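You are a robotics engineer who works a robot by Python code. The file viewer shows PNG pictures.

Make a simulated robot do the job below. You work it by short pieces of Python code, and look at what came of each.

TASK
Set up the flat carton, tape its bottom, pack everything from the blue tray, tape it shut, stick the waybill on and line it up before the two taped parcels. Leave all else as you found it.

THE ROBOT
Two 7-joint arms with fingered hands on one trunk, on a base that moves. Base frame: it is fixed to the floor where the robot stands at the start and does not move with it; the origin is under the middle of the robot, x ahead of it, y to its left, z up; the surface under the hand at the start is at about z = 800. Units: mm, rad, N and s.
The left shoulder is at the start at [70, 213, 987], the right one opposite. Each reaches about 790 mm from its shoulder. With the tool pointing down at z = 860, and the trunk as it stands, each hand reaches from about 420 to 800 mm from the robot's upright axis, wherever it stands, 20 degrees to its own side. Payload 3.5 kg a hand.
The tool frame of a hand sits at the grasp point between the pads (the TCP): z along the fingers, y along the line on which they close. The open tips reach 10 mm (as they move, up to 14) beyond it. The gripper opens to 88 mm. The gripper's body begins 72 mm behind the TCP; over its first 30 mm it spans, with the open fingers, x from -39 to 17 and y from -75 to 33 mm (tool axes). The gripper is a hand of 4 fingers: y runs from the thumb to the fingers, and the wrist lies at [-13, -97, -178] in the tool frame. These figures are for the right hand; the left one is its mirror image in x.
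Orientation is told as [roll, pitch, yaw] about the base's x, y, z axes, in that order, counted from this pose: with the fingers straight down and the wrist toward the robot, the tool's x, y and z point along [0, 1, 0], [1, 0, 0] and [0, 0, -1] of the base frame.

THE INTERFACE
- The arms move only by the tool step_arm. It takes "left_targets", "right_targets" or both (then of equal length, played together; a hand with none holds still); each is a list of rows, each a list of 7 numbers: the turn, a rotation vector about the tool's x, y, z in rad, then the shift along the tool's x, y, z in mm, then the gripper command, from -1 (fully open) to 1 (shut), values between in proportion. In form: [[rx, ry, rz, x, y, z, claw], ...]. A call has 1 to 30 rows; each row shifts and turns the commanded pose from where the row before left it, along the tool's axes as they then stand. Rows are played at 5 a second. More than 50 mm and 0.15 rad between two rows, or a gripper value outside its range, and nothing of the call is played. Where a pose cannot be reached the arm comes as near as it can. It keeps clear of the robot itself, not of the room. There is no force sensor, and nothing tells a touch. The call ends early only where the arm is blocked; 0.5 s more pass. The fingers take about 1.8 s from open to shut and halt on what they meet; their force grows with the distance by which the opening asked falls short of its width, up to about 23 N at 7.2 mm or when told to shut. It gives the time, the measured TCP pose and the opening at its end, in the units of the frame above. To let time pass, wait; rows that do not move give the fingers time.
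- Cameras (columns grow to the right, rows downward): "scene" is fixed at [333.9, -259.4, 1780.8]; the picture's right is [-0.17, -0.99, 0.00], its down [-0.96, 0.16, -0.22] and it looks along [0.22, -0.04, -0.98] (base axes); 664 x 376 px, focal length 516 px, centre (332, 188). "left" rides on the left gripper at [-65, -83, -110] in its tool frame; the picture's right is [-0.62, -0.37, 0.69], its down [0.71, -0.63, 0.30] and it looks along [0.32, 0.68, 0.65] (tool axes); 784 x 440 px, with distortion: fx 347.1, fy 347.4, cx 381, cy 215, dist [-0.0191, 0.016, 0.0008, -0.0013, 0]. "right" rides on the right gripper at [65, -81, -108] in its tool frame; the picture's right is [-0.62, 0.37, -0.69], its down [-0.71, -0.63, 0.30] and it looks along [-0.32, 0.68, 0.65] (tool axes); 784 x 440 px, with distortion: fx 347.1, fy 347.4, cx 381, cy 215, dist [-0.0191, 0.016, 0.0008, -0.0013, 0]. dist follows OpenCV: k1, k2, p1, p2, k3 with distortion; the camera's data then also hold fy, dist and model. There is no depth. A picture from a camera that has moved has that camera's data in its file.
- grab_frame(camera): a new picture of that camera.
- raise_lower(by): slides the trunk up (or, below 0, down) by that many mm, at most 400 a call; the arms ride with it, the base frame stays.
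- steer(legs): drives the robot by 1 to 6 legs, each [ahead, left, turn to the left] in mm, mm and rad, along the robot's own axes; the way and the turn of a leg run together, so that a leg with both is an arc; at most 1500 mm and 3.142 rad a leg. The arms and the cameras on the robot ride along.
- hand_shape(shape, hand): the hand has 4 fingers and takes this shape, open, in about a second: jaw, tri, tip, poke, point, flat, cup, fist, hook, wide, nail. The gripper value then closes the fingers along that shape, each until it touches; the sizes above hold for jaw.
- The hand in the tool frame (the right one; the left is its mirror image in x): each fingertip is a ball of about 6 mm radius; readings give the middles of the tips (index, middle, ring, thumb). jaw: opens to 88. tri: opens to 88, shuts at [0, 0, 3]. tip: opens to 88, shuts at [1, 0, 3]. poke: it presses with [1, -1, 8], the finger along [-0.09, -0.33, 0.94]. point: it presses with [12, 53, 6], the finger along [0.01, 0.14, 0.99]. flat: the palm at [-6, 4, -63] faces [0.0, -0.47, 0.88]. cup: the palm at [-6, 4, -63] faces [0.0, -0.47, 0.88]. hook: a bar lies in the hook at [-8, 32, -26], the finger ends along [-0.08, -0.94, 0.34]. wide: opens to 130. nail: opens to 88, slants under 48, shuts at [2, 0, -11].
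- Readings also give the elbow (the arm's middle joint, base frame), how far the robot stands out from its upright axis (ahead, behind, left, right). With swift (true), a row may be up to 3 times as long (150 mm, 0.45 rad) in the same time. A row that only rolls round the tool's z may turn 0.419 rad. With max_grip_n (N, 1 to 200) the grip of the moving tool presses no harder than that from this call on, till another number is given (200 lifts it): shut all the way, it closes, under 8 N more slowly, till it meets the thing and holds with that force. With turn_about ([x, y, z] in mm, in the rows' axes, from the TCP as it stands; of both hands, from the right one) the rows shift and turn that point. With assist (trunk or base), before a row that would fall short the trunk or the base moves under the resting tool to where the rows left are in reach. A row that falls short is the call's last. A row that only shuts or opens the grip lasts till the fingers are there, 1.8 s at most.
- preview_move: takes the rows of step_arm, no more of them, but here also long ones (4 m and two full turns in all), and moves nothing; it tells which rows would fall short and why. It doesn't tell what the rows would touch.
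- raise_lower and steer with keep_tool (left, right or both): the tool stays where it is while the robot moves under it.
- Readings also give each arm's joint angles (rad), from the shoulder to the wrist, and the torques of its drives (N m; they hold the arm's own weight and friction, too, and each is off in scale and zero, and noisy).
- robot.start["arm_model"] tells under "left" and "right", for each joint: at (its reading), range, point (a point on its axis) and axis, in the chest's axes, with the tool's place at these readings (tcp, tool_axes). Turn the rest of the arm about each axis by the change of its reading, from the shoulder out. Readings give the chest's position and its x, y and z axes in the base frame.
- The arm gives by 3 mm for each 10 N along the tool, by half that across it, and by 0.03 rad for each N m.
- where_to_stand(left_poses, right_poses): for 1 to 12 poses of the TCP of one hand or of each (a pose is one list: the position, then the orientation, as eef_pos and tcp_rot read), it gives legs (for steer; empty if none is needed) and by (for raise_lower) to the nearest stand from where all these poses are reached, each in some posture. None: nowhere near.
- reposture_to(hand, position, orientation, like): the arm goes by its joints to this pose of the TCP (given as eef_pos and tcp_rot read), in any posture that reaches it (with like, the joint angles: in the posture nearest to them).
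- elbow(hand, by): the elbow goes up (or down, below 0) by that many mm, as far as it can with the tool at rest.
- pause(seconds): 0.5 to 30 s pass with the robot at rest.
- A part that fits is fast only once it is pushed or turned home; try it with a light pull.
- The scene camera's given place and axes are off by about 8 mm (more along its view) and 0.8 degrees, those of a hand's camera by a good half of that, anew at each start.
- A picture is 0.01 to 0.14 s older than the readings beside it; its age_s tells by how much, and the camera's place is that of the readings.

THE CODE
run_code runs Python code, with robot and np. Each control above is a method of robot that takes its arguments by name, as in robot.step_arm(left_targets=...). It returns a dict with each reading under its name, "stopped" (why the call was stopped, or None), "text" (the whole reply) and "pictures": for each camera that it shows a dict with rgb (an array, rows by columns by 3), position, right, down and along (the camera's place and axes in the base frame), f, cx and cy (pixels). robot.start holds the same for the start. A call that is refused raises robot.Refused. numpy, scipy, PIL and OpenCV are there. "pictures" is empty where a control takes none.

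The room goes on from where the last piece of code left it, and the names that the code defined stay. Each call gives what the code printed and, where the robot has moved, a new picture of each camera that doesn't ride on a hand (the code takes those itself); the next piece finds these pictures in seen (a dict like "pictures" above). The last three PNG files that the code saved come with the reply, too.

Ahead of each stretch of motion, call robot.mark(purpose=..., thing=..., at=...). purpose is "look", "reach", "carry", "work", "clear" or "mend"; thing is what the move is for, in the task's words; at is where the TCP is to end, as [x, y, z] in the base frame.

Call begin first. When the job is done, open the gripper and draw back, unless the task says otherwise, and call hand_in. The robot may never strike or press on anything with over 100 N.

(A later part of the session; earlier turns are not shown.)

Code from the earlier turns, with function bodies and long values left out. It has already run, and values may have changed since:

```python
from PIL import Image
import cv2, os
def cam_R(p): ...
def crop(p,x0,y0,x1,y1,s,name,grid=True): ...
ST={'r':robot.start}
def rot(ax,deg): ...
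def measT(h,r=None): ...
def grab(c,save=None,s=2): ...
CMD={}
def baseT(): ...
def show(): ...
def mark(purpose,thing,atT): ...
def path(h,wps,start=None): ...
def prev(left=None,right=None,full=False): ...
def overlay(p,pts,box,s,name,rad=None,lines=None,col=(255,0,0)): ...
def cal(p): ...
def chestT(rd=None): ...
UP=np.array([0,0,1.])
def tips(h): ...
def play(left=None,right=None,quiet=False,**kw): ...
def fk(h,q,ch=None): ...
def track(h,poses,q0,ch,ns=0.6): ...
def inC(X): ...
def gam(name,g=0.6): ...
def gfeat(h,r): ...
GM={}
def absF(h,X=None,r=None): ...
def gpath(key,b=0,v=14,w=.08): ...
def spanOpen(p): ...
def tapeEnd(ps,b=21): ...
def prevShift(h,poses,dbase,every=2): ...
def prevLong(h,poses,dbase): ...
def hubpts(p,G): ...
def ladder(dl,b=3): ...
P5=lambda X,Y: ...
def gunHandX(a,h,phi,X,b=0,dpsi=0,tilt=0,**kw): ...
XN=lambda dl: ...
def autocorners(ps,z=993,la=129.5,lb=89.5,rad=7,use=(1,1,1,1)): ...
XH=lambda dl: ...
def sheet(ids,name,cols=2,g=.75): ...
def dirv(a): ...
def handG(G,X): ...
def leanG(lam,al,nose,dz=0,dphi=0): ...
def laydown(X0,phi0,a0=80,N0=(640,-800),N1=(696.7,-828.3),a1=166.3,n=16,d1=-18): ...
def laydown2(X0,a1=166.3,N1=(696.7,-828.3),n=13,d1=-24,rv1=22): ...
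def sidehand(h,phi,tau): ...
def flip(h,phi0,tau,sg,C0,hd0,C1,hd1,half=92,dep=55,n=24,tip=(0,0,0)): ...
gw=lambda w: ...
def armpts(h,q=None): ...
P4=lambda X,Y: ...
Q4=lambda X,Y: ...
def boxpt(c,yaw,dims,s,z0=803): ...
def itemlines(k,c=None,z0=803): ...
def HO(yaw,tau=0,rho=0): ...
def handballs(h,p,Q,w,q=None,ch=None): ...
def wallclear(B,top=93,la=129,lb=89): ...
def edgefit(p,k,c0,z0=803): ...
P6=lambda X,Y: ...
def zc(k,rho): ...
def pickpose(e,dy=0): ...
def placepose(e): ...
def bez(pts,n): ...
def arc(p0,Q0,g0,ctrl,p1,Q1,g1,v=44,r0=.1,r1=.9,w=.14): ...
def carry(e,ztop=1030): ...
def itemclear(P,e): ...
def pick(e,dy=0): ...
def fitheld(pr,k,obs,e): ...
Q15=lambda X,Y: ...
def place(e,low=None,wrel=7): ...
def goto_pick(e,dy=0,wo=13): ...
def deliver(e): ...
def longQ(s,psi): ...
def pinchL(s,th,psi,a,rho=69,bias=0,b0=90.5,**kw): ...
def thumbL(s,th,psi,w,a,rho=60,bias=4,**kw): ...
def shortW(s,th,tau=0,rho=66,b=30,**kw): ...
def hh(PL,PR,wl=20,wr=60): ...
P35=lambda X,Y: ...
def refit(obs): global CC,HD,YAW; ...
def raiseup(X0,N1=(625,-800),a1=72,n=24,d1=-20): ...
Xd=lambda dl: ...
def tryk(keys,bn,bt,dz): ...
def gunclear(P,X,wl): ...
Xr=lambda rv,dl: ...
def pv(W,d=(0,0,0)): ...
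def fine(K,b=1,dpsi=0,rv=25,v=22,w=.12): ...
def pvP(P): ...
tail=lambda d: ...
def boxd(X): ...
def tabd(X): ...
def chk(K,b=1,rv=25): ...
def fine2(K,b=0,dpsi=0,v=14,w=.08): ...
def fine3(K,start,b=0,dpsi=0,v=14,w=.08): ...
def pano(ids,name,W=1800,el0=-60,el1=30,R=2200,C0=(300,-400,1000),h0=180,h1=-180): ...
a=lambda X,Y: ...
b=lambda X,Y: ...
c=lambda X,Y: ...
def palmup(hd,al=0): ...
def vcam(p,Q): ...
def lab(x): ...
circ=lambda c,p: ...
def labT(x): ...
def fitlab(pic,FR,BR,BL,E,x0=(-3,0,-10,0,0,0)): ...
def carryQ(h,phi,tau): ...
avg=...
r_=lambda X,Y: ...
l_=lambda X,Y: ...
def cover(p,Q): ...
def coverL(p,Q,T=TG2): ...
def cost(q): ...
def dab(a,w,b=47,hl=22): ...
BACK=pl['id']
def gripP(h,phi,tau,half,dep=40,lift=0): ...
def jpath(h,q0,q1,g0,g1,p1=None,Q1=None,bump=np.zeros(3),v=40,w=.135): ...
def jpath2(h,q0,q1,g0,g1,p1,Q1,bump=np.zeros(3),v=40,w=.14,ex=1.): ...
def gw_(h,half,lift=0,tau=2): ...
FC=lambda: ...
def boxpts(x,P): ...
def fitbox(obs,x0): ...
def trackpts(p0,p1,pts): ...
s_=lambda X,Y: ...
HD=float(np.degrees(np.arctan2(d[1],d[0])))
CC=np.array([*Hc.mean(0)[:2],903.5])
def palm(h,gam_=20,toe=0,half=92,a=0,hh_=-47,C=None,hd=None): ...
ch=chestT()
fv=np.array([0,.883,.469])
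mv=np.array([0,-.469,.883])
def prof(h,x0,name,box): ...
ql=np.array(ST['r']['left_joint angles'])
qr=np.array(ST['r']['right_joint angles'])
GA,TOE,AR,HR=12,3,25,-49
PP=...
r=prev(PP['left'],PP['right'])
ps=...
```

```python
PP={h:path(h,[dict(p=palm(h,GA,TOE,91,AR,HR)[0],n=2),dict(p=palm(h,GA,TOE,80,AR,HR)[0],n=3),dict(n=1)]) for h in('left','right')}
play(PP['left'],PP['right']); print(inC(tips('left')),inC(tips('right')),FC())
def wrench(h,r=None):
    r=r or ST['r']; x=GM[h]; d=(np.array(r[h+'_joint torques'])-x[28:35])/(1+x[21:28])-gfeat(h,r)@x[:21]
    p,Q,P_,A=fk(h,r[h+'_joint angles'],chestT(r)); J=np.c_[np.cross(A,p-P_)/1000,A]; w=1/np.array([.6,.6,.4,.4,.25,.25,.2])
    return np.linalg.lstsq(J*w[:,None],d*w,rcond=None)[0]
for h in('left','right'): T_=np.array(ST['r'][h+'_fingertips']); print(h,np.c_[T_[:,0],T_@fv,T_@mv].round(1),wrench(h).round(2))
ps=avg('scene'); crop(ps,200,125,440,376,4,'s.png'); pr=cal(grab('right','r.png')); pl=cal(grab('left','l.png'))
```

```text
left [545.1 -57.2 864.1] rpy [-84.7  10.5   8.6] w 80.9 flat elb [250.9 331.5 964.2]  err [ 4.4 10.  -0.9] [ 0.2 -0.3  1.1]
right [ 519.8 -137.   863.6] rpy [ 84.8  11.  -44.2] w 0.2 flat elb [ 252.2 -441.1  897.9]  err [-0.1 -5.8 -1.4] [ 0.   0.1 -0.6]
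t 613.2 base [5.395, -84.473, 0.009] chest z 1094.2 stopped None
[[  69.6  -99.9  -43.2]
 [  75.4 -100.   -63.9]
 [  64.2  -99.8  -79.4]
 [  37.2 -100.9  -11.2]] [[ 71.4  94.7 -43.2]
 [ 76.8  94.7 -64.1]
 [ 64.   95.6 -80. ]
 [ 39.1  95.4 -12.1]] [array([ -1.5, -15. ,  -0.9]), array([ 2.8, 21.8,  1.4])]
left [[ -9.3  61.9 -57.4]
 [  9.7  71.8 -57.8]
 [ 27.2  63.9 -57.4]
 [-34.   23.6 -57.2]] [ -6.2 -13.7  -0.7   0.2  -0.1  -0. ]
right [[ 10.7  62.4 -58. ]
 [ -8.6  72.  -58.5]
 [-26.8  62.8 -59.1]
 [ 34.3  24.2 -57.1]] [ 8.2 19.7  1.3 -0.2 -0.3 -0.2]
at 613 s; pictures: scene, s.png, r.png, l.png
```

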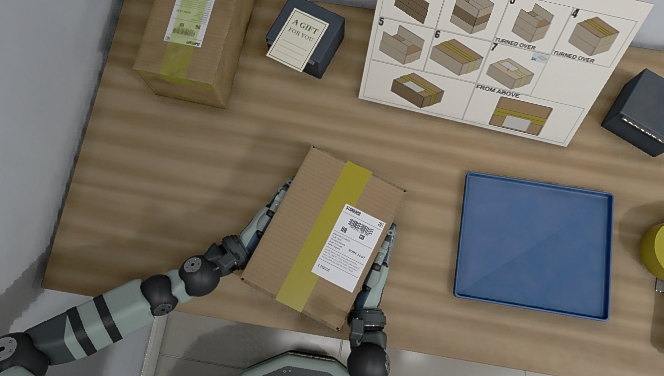

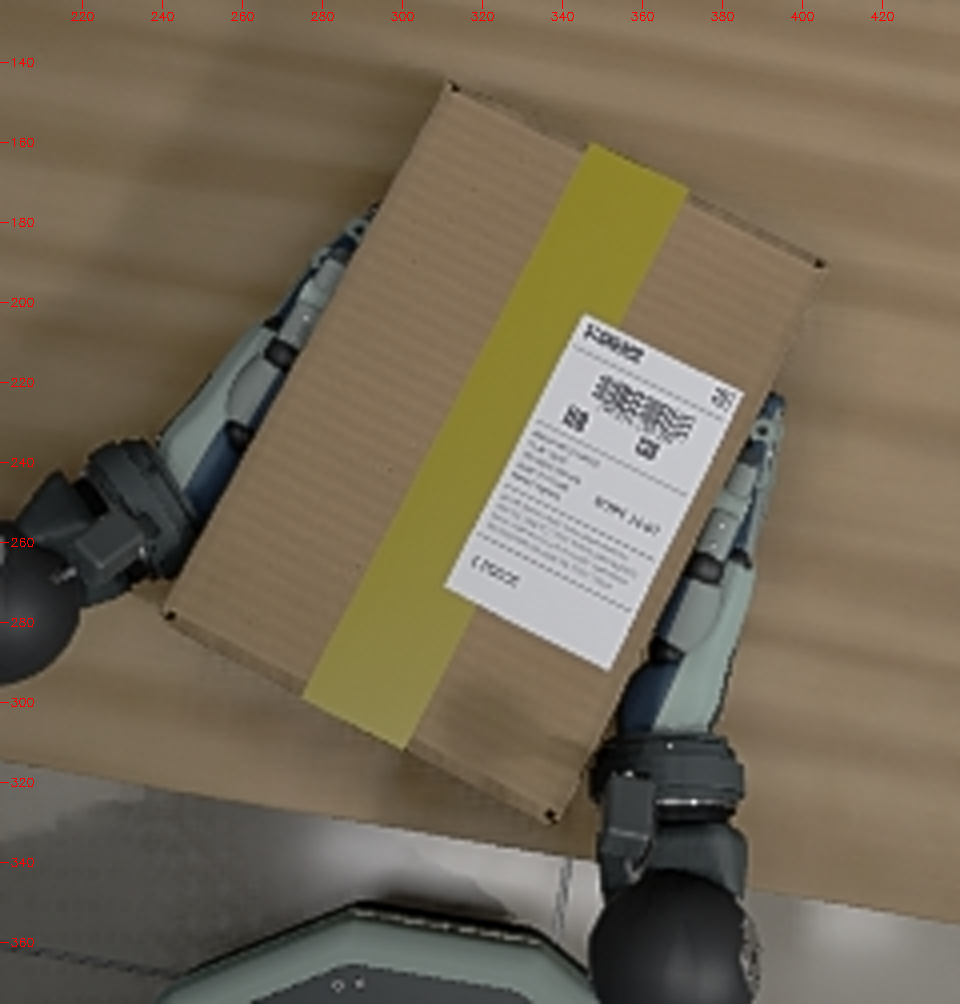

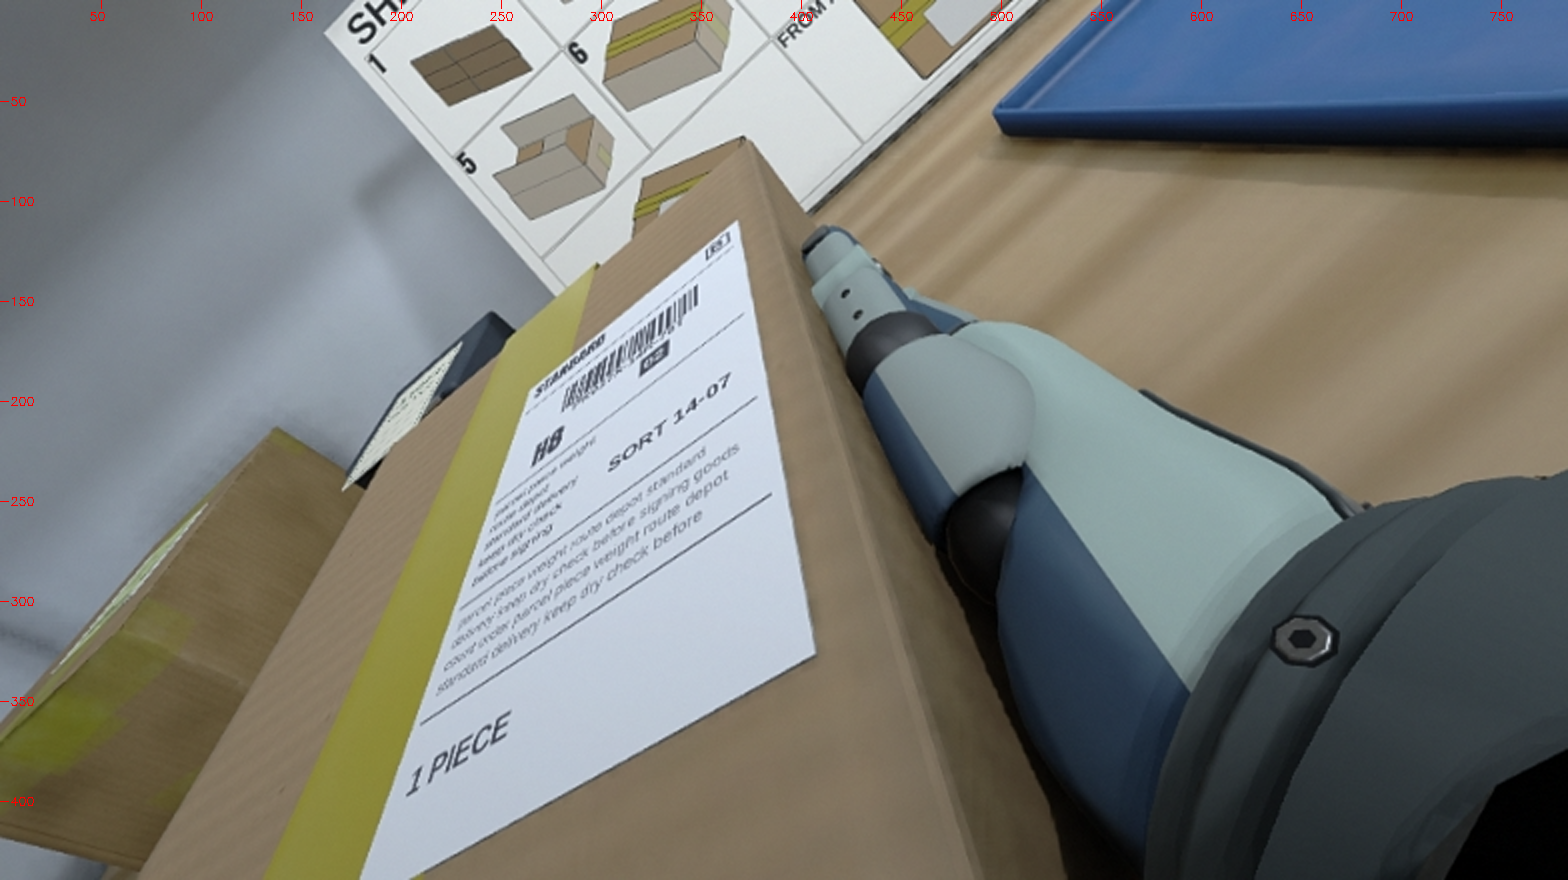

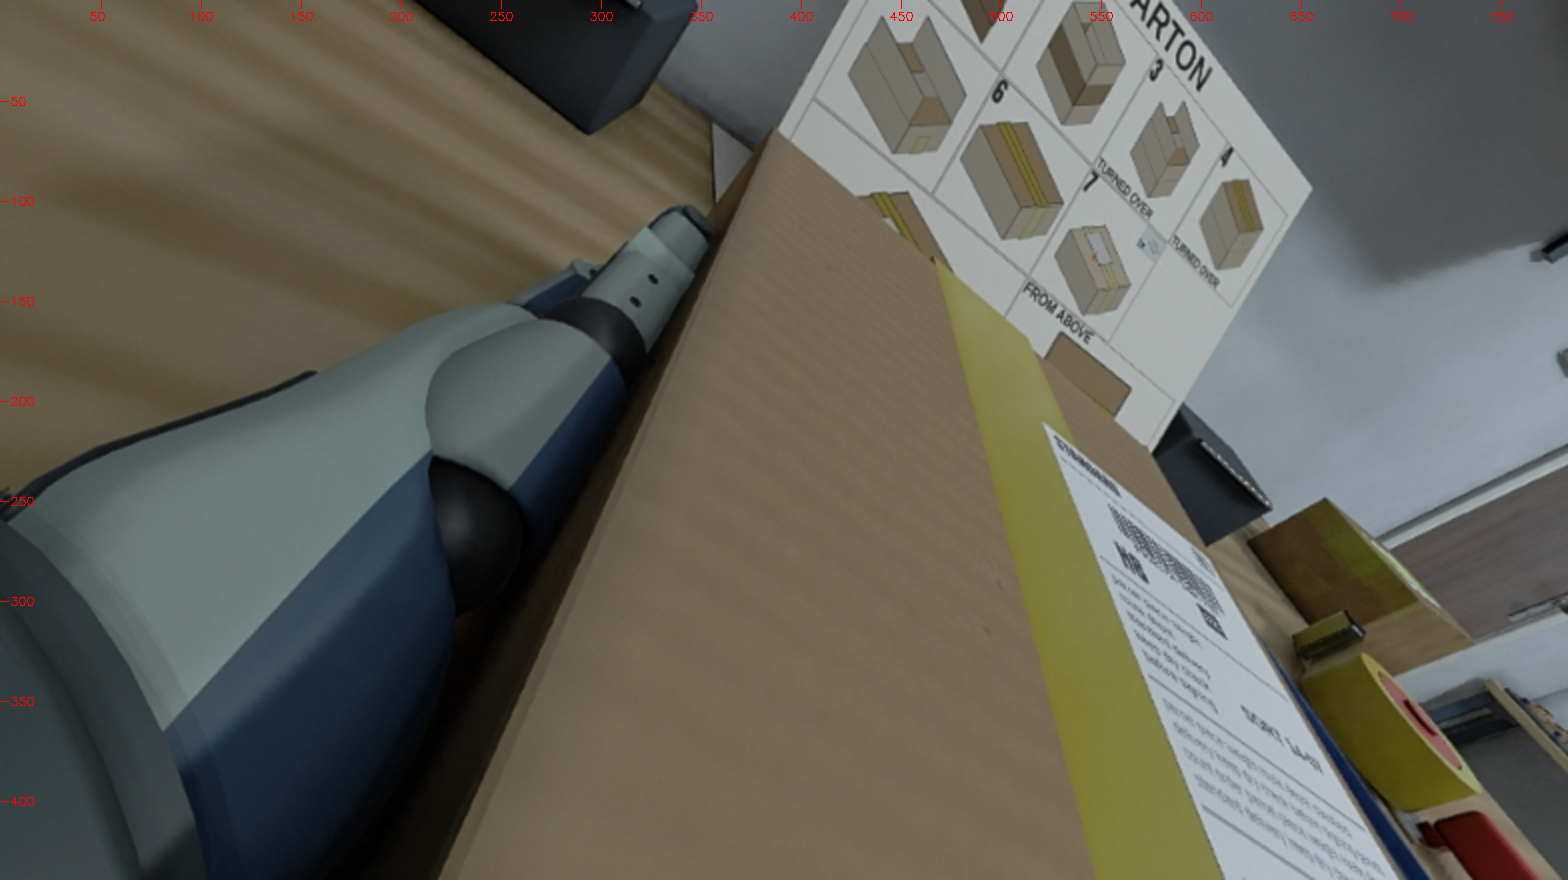

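```python
HALF=77
PP={h:path(h,[dict(p=palm(h,GA,TOE,HALF,AR,HR)[0],n=1),dict(d=(0,0,32),v=8)]) for h in('left','right')}
mark('carry','carton to the two taped parcels',PP['right'][-1][0]); play(PP['left'],PP['right']); print(inC(tips('left')),inC(tips('right')),FC())
pr0,pl0=pr,pl; pr=cal(grab('right','r.png')); pl=cal(grab('left','l.png'))
PTR=[(368,112),(407,326),(326,180),(236,366),(272,190)]; PTL=[(522,212),(566,262),(605,305),(640,375)]
print(trackpts(pr0,pr,PTR),trackpts(pl0,pl,PTL))
```

```text
left [546.4 -55.7 895.4] rpy [-84.5  11.    9. ] w 0.0 flat elb [252.8 340.4 977.6]  err [ 6.6 14.4 -1.6] [0.3 0.2 1.5]
right [ 520.6 -135.6  892.4] rpy [ 84.9  11.3 -44.4] w 80.8 flat elb [ 252.4 -441.7  900.2]  err [-0.3 -7.3 -4.6] [ 0.3  0.3 -0.8]
t 614.7 base [5.395, -84.473, 0.009] chest z 1093.3 stopped None
[[  69.9 -101.2  -12.3]
 [  75.2 -101.5  -32.7]
 [  63.  -102.2  -48.6]
 [  38.6 -103.    19. ]] [[ 70.3  92.6 -15.6]
 [ 76.2  91.7 -35.6]
 [ 64.1  91.1 -53.7]
 [ 38.8  93.   15.3]] [array([ -1.6, -19.7,   4.1]), array([-3.8, 23. ,  6.6])]
[(np.int64(0), np.int64(2), 0.94), (np.int64(1), np.int64(-1), 0.99), (np.int64(1), np.int64(1), 0.88), (np.int64(0), np.int64(0), 0.96), (np.int64(0), np.int64(1), 0.95)] [(np.int64(-1), np.int64(4), 0.98), (np.int64(-1), np.int64(5), 0.94), (np.int64(-2), np.int64(4), 0.92), (np.int64(-2), np.int64(5), 0.91)]
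at 615 s; pictures: scene, r.png, l.png
```

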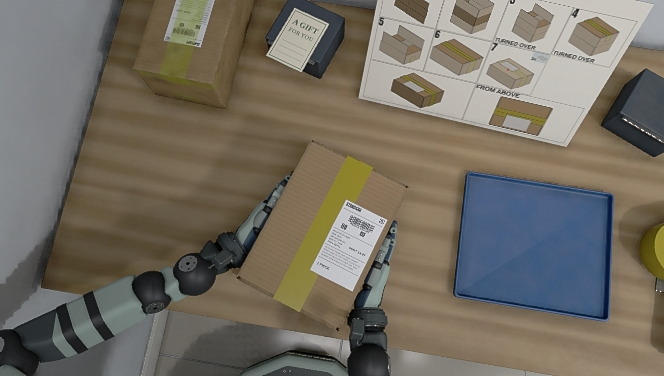

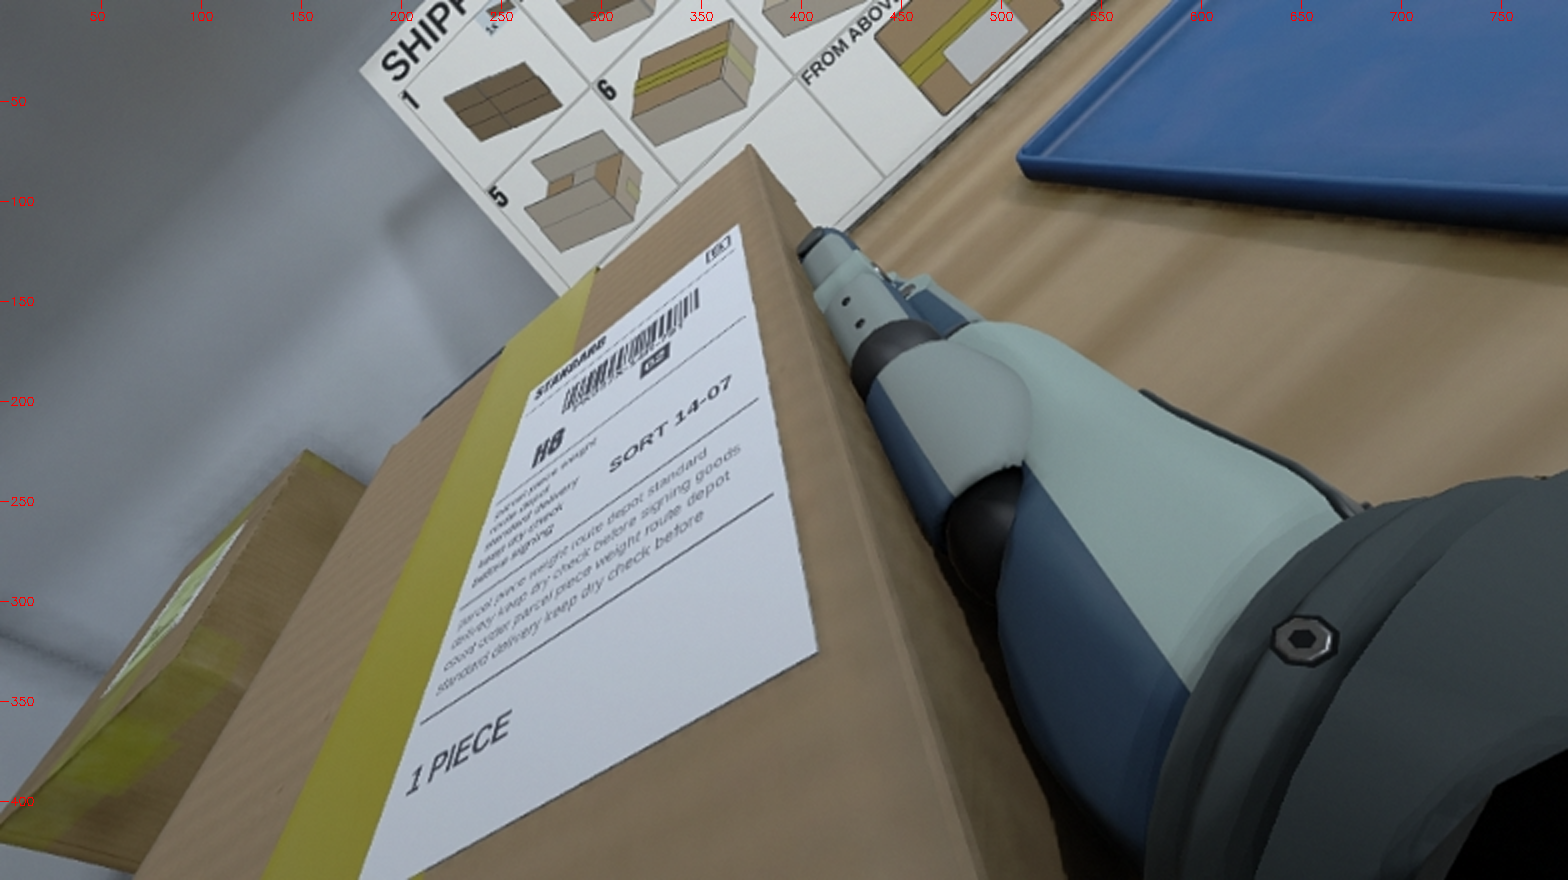

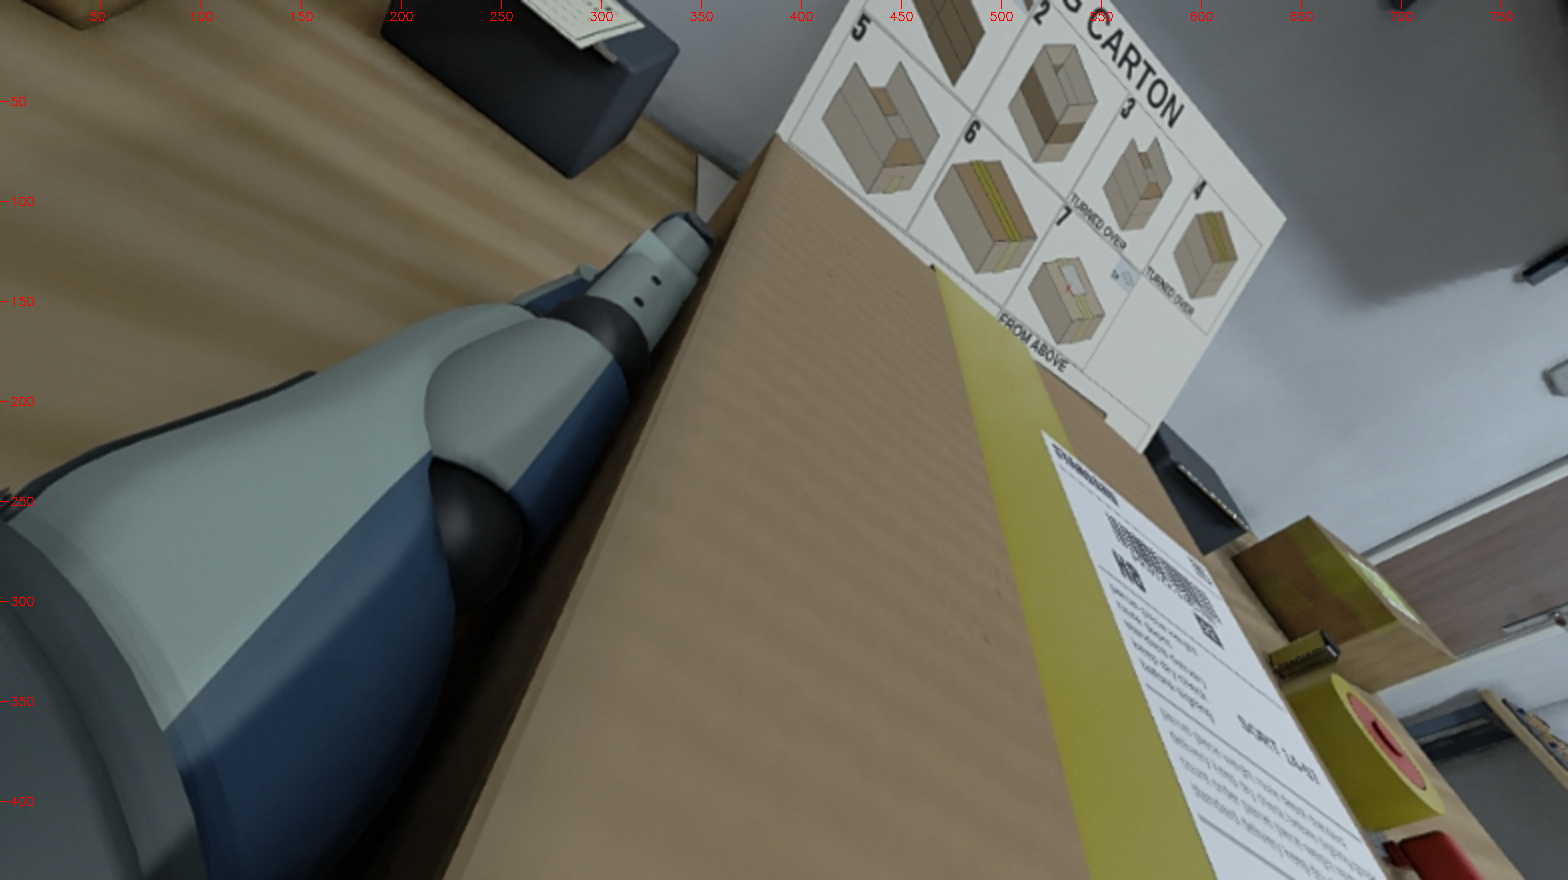

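```python
def hold(h,C,hd,half=None): return palm(h,GA,TOE,half or HALF,AR,HR,C=C,hd=hd)
def carry(C0,h0,C1,h1,n,half0=None,half1=None):
    C0=np.array(C0,float); C1=np.array(C1,float); a,b=half0 or HALF,half1 or HALF
    return {h:[hold(h,C0+(C1-C0)*s,h0+(h1-h0)*s,a+(b-a)*s) for s in np.linspace(0,1,n+1)[1:]] for h in('left','right')}
C0_=CC+[0,0,32]; C1_=np.array([545,-84,995.]); H1_=0.5
PP=carry(C0_,HD,C1_,H1_,8); r=prev(PP['left'],PP['right'])
if 'every row is in reach' in r['text']:
    play(PP['left'],PP['right']); print([absF(h).round(1) for h in('left','right')])
    pr0,pl0=pr,pl; pr=cal(grab('right','r.png')); pl=cal(grab('left','l.png')); PTL=[(521,216),(565,267),(603,309),(638,380)]; print(trackpts(pr0,pr,PTR),trackpts(pl0,pl,PTL)); print(ST['r']['stands out'])
```

```text
every row is in reach
left fingertips at the last pose, as now bent (base frame): [[581.0, -199.0, 952.0], [586.0, -201.0, 932.0], [574.0, -197.0, 915.0], [551.0, -187.0, 982.0]]
right fingertips at the last pose, as now bent (base frame): [[527.0, -358.0, 952.0], [533.0, -360.0, 931.0], [523.0, -356.0, 914.0], [497.0, -350.0, 983.0]]
left [552.3 -39.1 950.8] rpy [-84.7  11.1  27.5] w 0.0 flat elb [251.7 338.8 979.9]  err [ 3.2 14.3 -5.7] [0.  0.3 1.5]
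right [ 552.9 -124.2  952.6] rpy [ 84.5  10.8 -25.8] w 80.8 flat elb [ 262.1 -507.7 1002.3]  err [ 3.3 -9.6 -3.9] [-0.4  0.1 -0.7]
t 616.8 base [5.301, -84.506, 0.009] chest z 1094.1 stopped None
[array([ -2.5, -23.2,   3.4]), array([-6.7, 21.9,  6.3])]
[(np.int64(1), np.int64(2), 0.95), (np.int64(1), np.int64(3), 0.98), (np.int64(2), np.int64(1), 0.86), (np.int64(3), np.int64(2), 0.96), (np.int64(2), np.int64(2), 0.92)] [(np.int64(1), np.int64(-2), 0.96), (np.int64(1), np.int64(-3), 0.9), (np.int64(2), np.int64(-2), 0.94), (np.int64(2), np.int64(-2), 0.87)]
[624.0, 265.0, 489.0, 490.0]
at 617 s; pictures: scene, r.png, l.png
```

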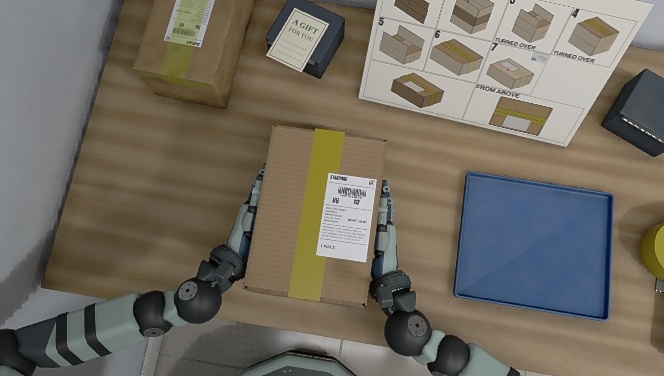

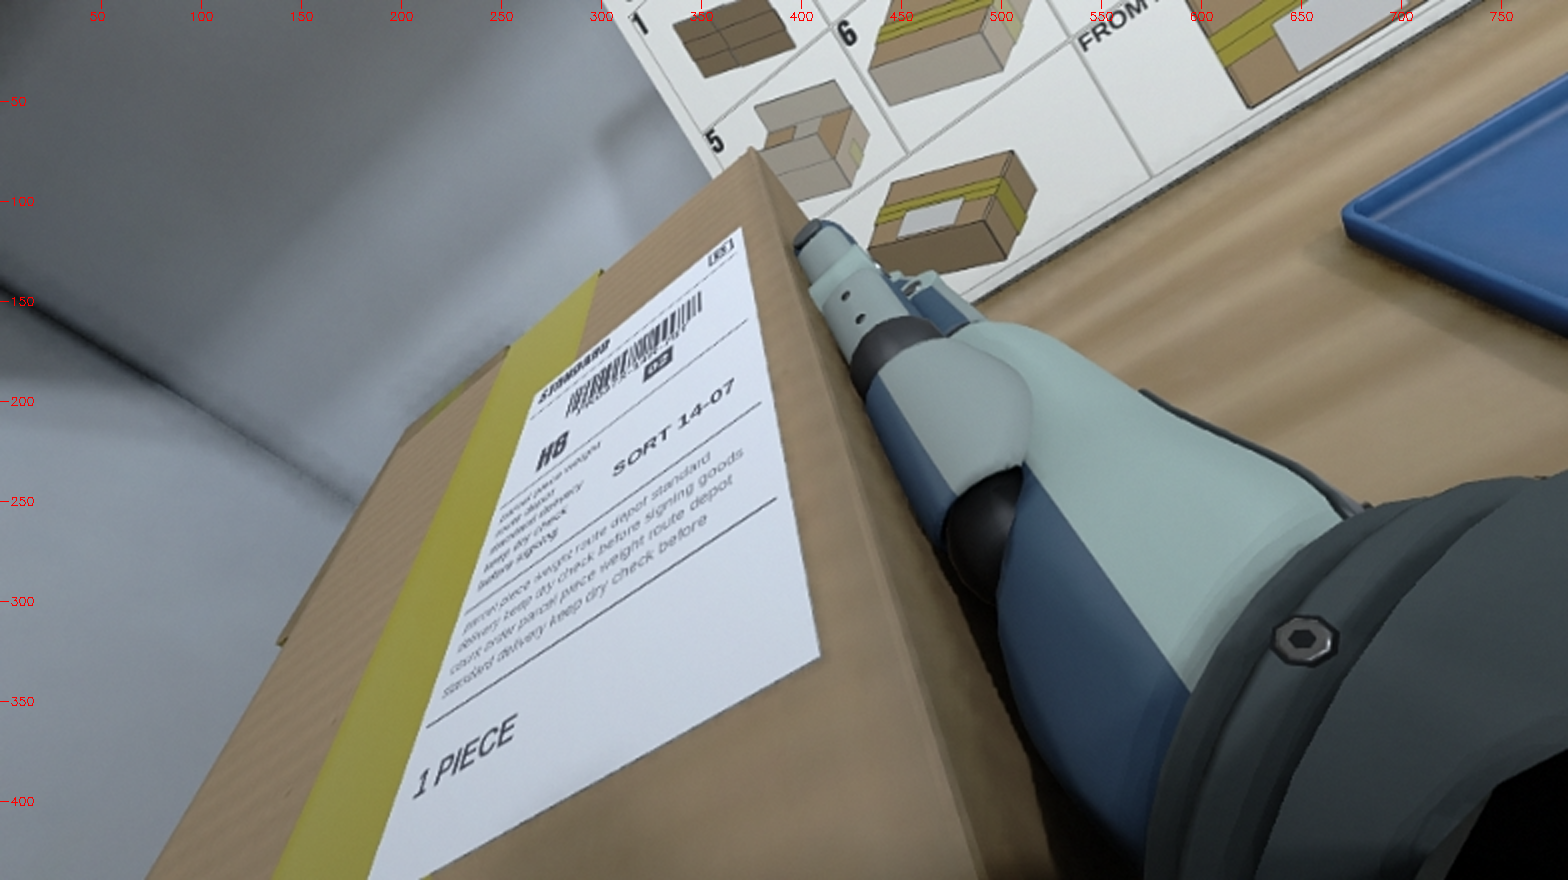

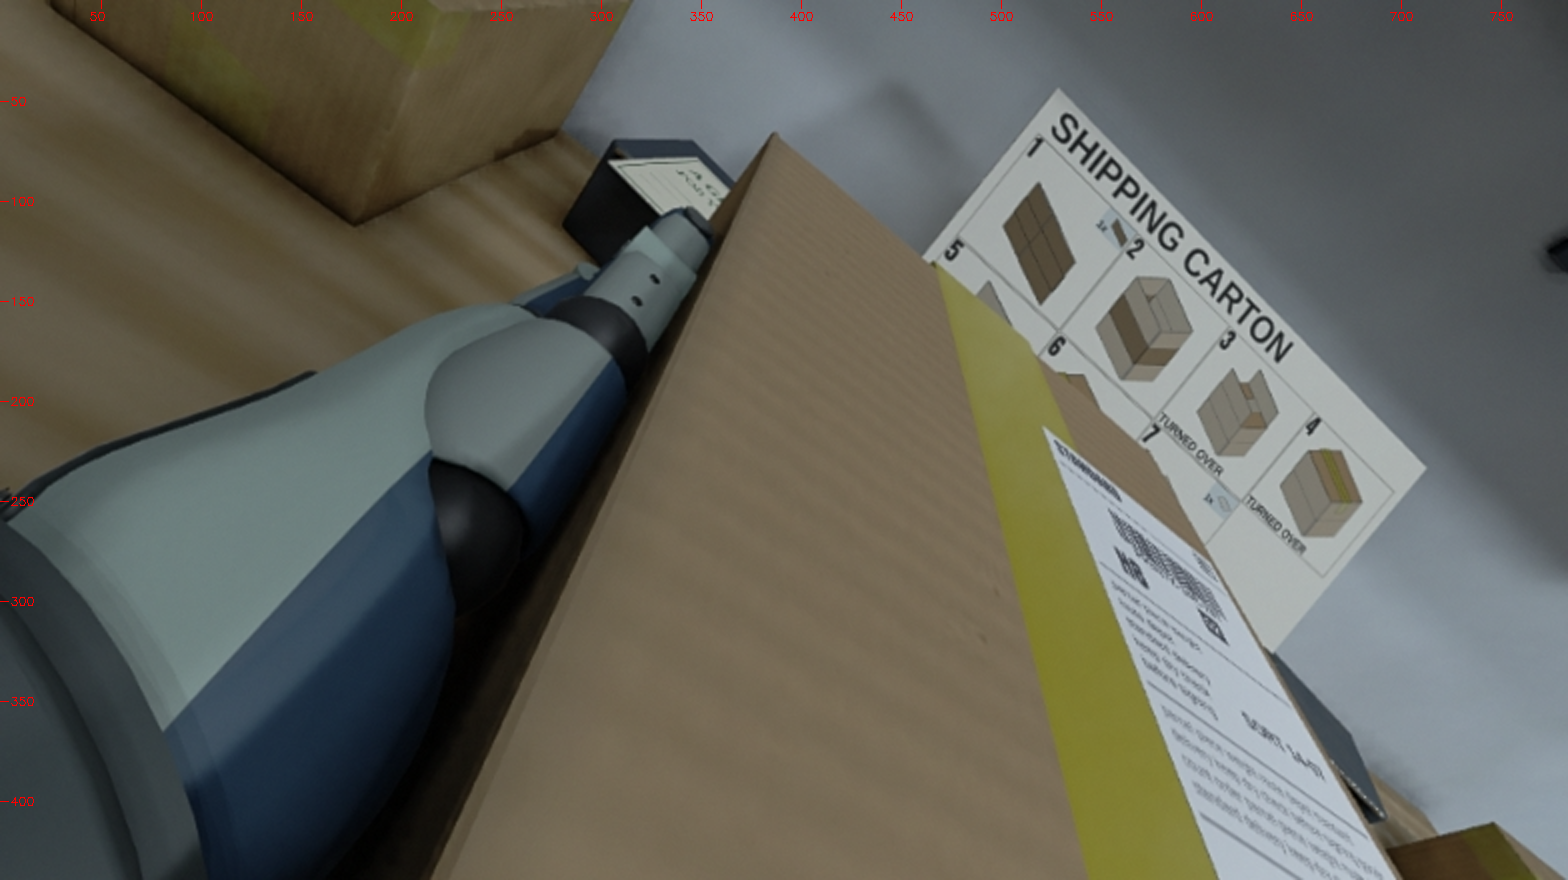

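```python
def drive_hold(n,t,hd):
    """drive with a load: the commanded poses ride along (no sync)"""
    n0,t0,a0=baseT(); d=rot('z',-np.degrees(a0))[:2,:2]@np.array([n-n0,t-t0]); th=np.radians(hd)-a0; th=(th+np.pi)%(2*np.pi)-np.pi
    if abs(th)>1e-4:
        M=np.array([[np.sin(th),-(1-np.cos(th))],[1-np.cos(th),np.sin(th)]])/th; d=np.linalg.solve(M,d)
    print('leg',d,th); r=robot.steer(legs=[[float(d[0]),float(d[1]),float(th)]]); ST['r']=r
    n1,t1,a1=baseT(); D=rot('z',np.degrees(a1-a0))
    for h in('left','right'): CMD[h]=(np.array([n1,t1,0])+D@(CMD[h][0]-[n0,t0,0]),D@CMD[h][1])
    print(r['stopped'],[l for l in r['text'].split('\n') if l.split(':')[0] not in robot.start][:4]); show(); return r
mark('carry','carton to the two taped parcels',[-935,-334,950])
r=drive_hold(-395,-334,-179); print([absF(h).round(1) for h in('left','right')])
pr0,pl0=pr,pl; pr=avg('right',3); pl=avg('left',3); crop(pr,0,0,784,440,2,'r.png'); crop(pl,0,0,784,440,2,'l.png'); print(trackpts(pr0,pr,PTR),trackpts(pl0,pl,PTL))
```

```text
leg [ 382.6 -632.2] -3.1329736494251685
None ['cut short: leg 1']
left [-938.6 -438.7  951.6] rpy [ -84.7   11.  -148.1] w 0.0 flat elb [-609.8 -793.9  979.8]  err [  4.  -19.   -4.9] [-0.1 -0.2  1.8]
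right [-946.9 -353.2  952.8] rpy [ 84.3  11.  158.2] w 0.0 flat elb [-684.1   53.  1002.3]  err [ 0.6  5.5 -3.7] [ 0.4 -0.3 -0.8]
t 645.5 base [-402.468, -349.898, 3.222] chest z 1093.9 stopped None
[array([-1.7, 24.7,  3.3]), array([ 10. , -24. ,   7.3])]
[(np.int64(1), np.int64(3), 0.93), (np.int64(5), np.int64(5), 0.95), (np.int64(2), np.int64(3), 0.93), (np.int64(4), np.int64(3), 0.94), (np.int64(1), np.int64(2), 0.9)] [(np.int64(-3), np.int64(3), 0.91), (np.int64(-4), np.int64(2), 0.95), (np.int64(-5), np.int64(2), 0.92), (np.int64(-6), np.int64(1), 0.93)]
at 646 s; pictures: scene, r.png, l.png
```

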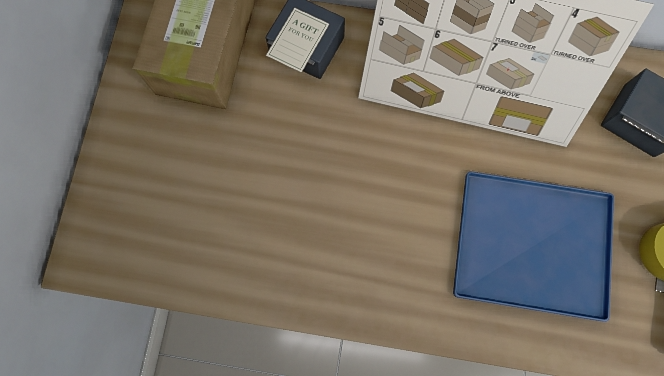

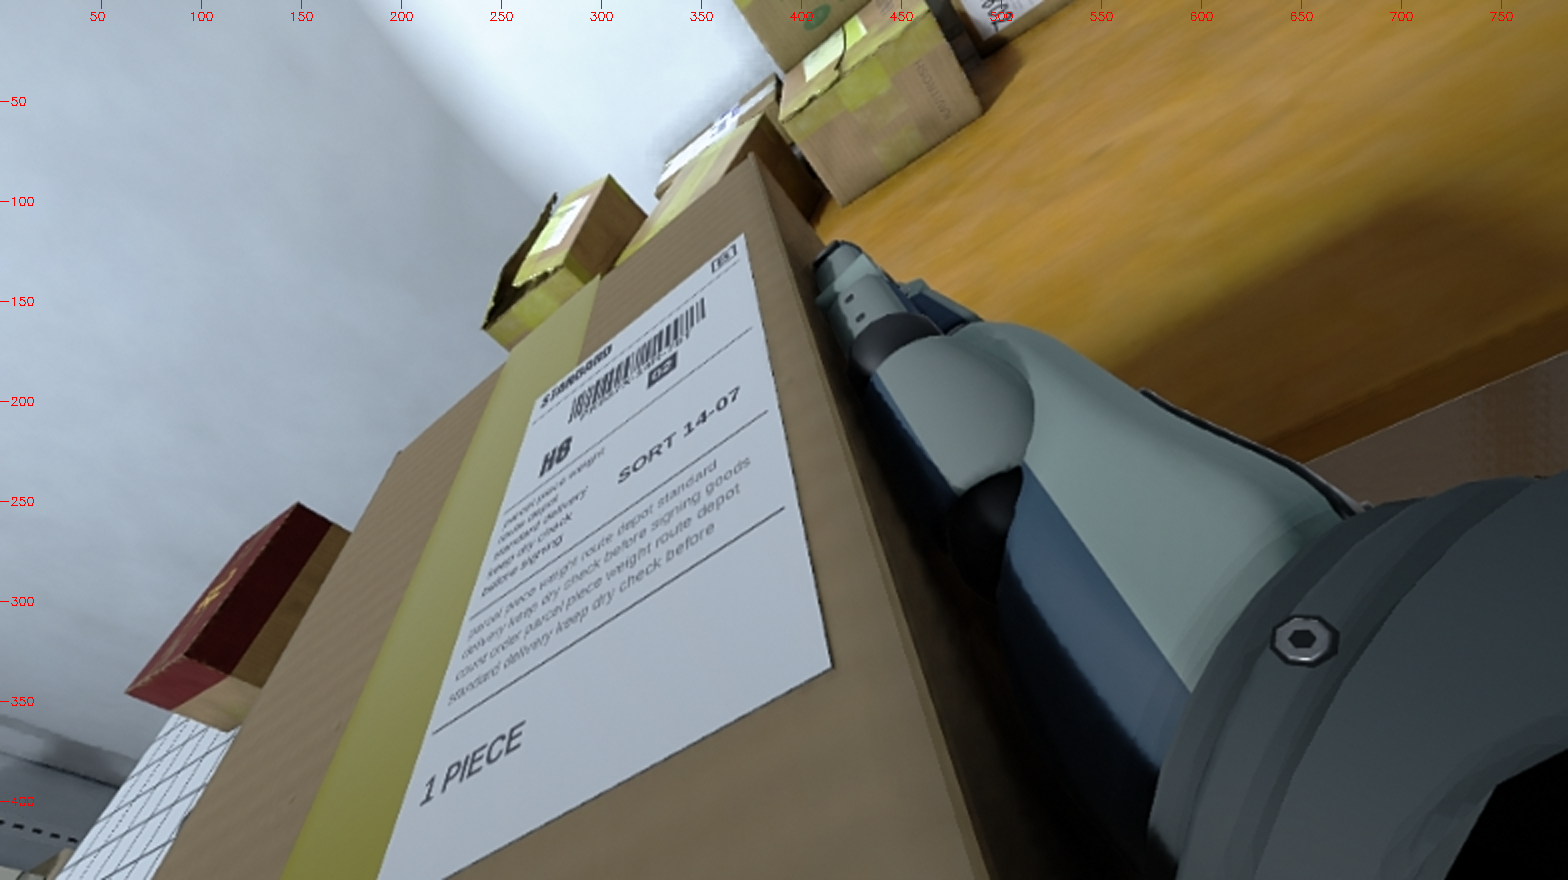

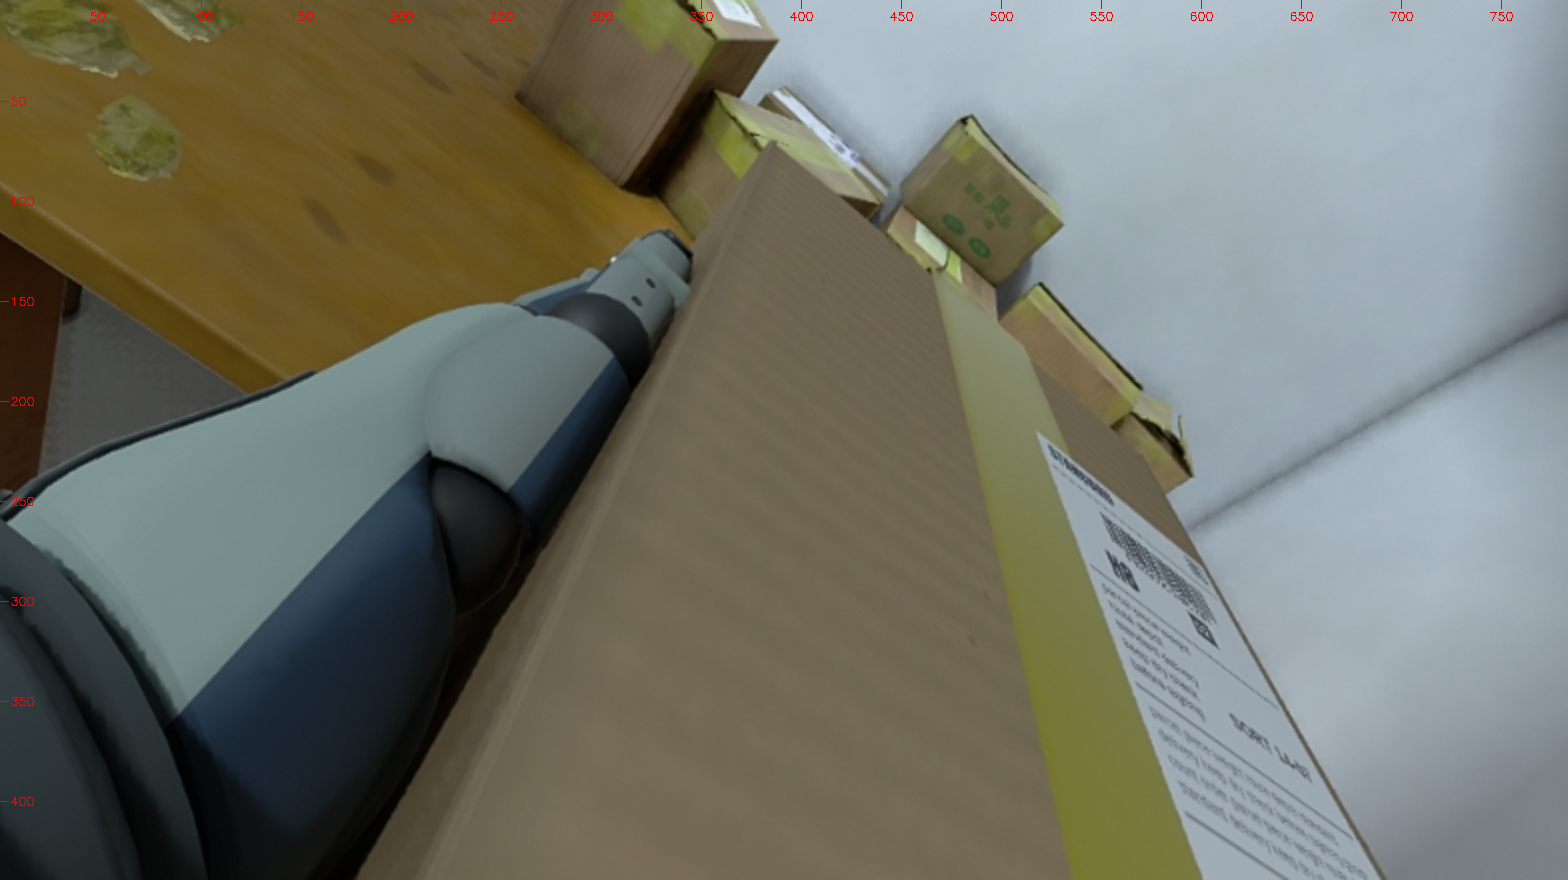

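```python
WT=(pr['id'],pl['id']); prW,plW=pr,pl
def upright(p,hd,el,fov,name,W=1400,H=800,g=.8):
    f=W/2/np.tan(np.radians(fov/2)); ax=dirv(hd)*np.cos(np.radians(el))+UP*np.sin(np.radians(el)); rt=dirv(hd-90); dn=np.cross(ax,rt)
    U,V=np.meshgrid(np.arange(W)-W/2,np.arange(H)-H/2); D=ax+U[...,None]/f*rt+V[...,None]/f*dn; Xc=D@cam_R(p); z=np.maximum(Xc[...,2],1e-3); x,y=Xc[...,0]/z,Xc[...,1]/z; r2=np.minimum(x*x+y*y,3); k=1-.0191*r2+.016*r2*r2
    im=cv2.remap(p['rgb'],(381+347.1*x*k).astype(np.float32),(215+347.4*y*k).astype(np.float32),cv2.INTER_CUBIC); im=((im/255.)**g*255).astype(np.uint8); Image.fromarray(im).save(name)
upright(prW,-172,-16,70,'a.png',H=650); upright(plW,172,-16,75,'b.png',H=650)
crop(cal(BACK),270,0,440,190,6,'c.png'); gam('c.png',.7)
```

```text
at 646 s; pictures: a.png, b.png, c.png
```

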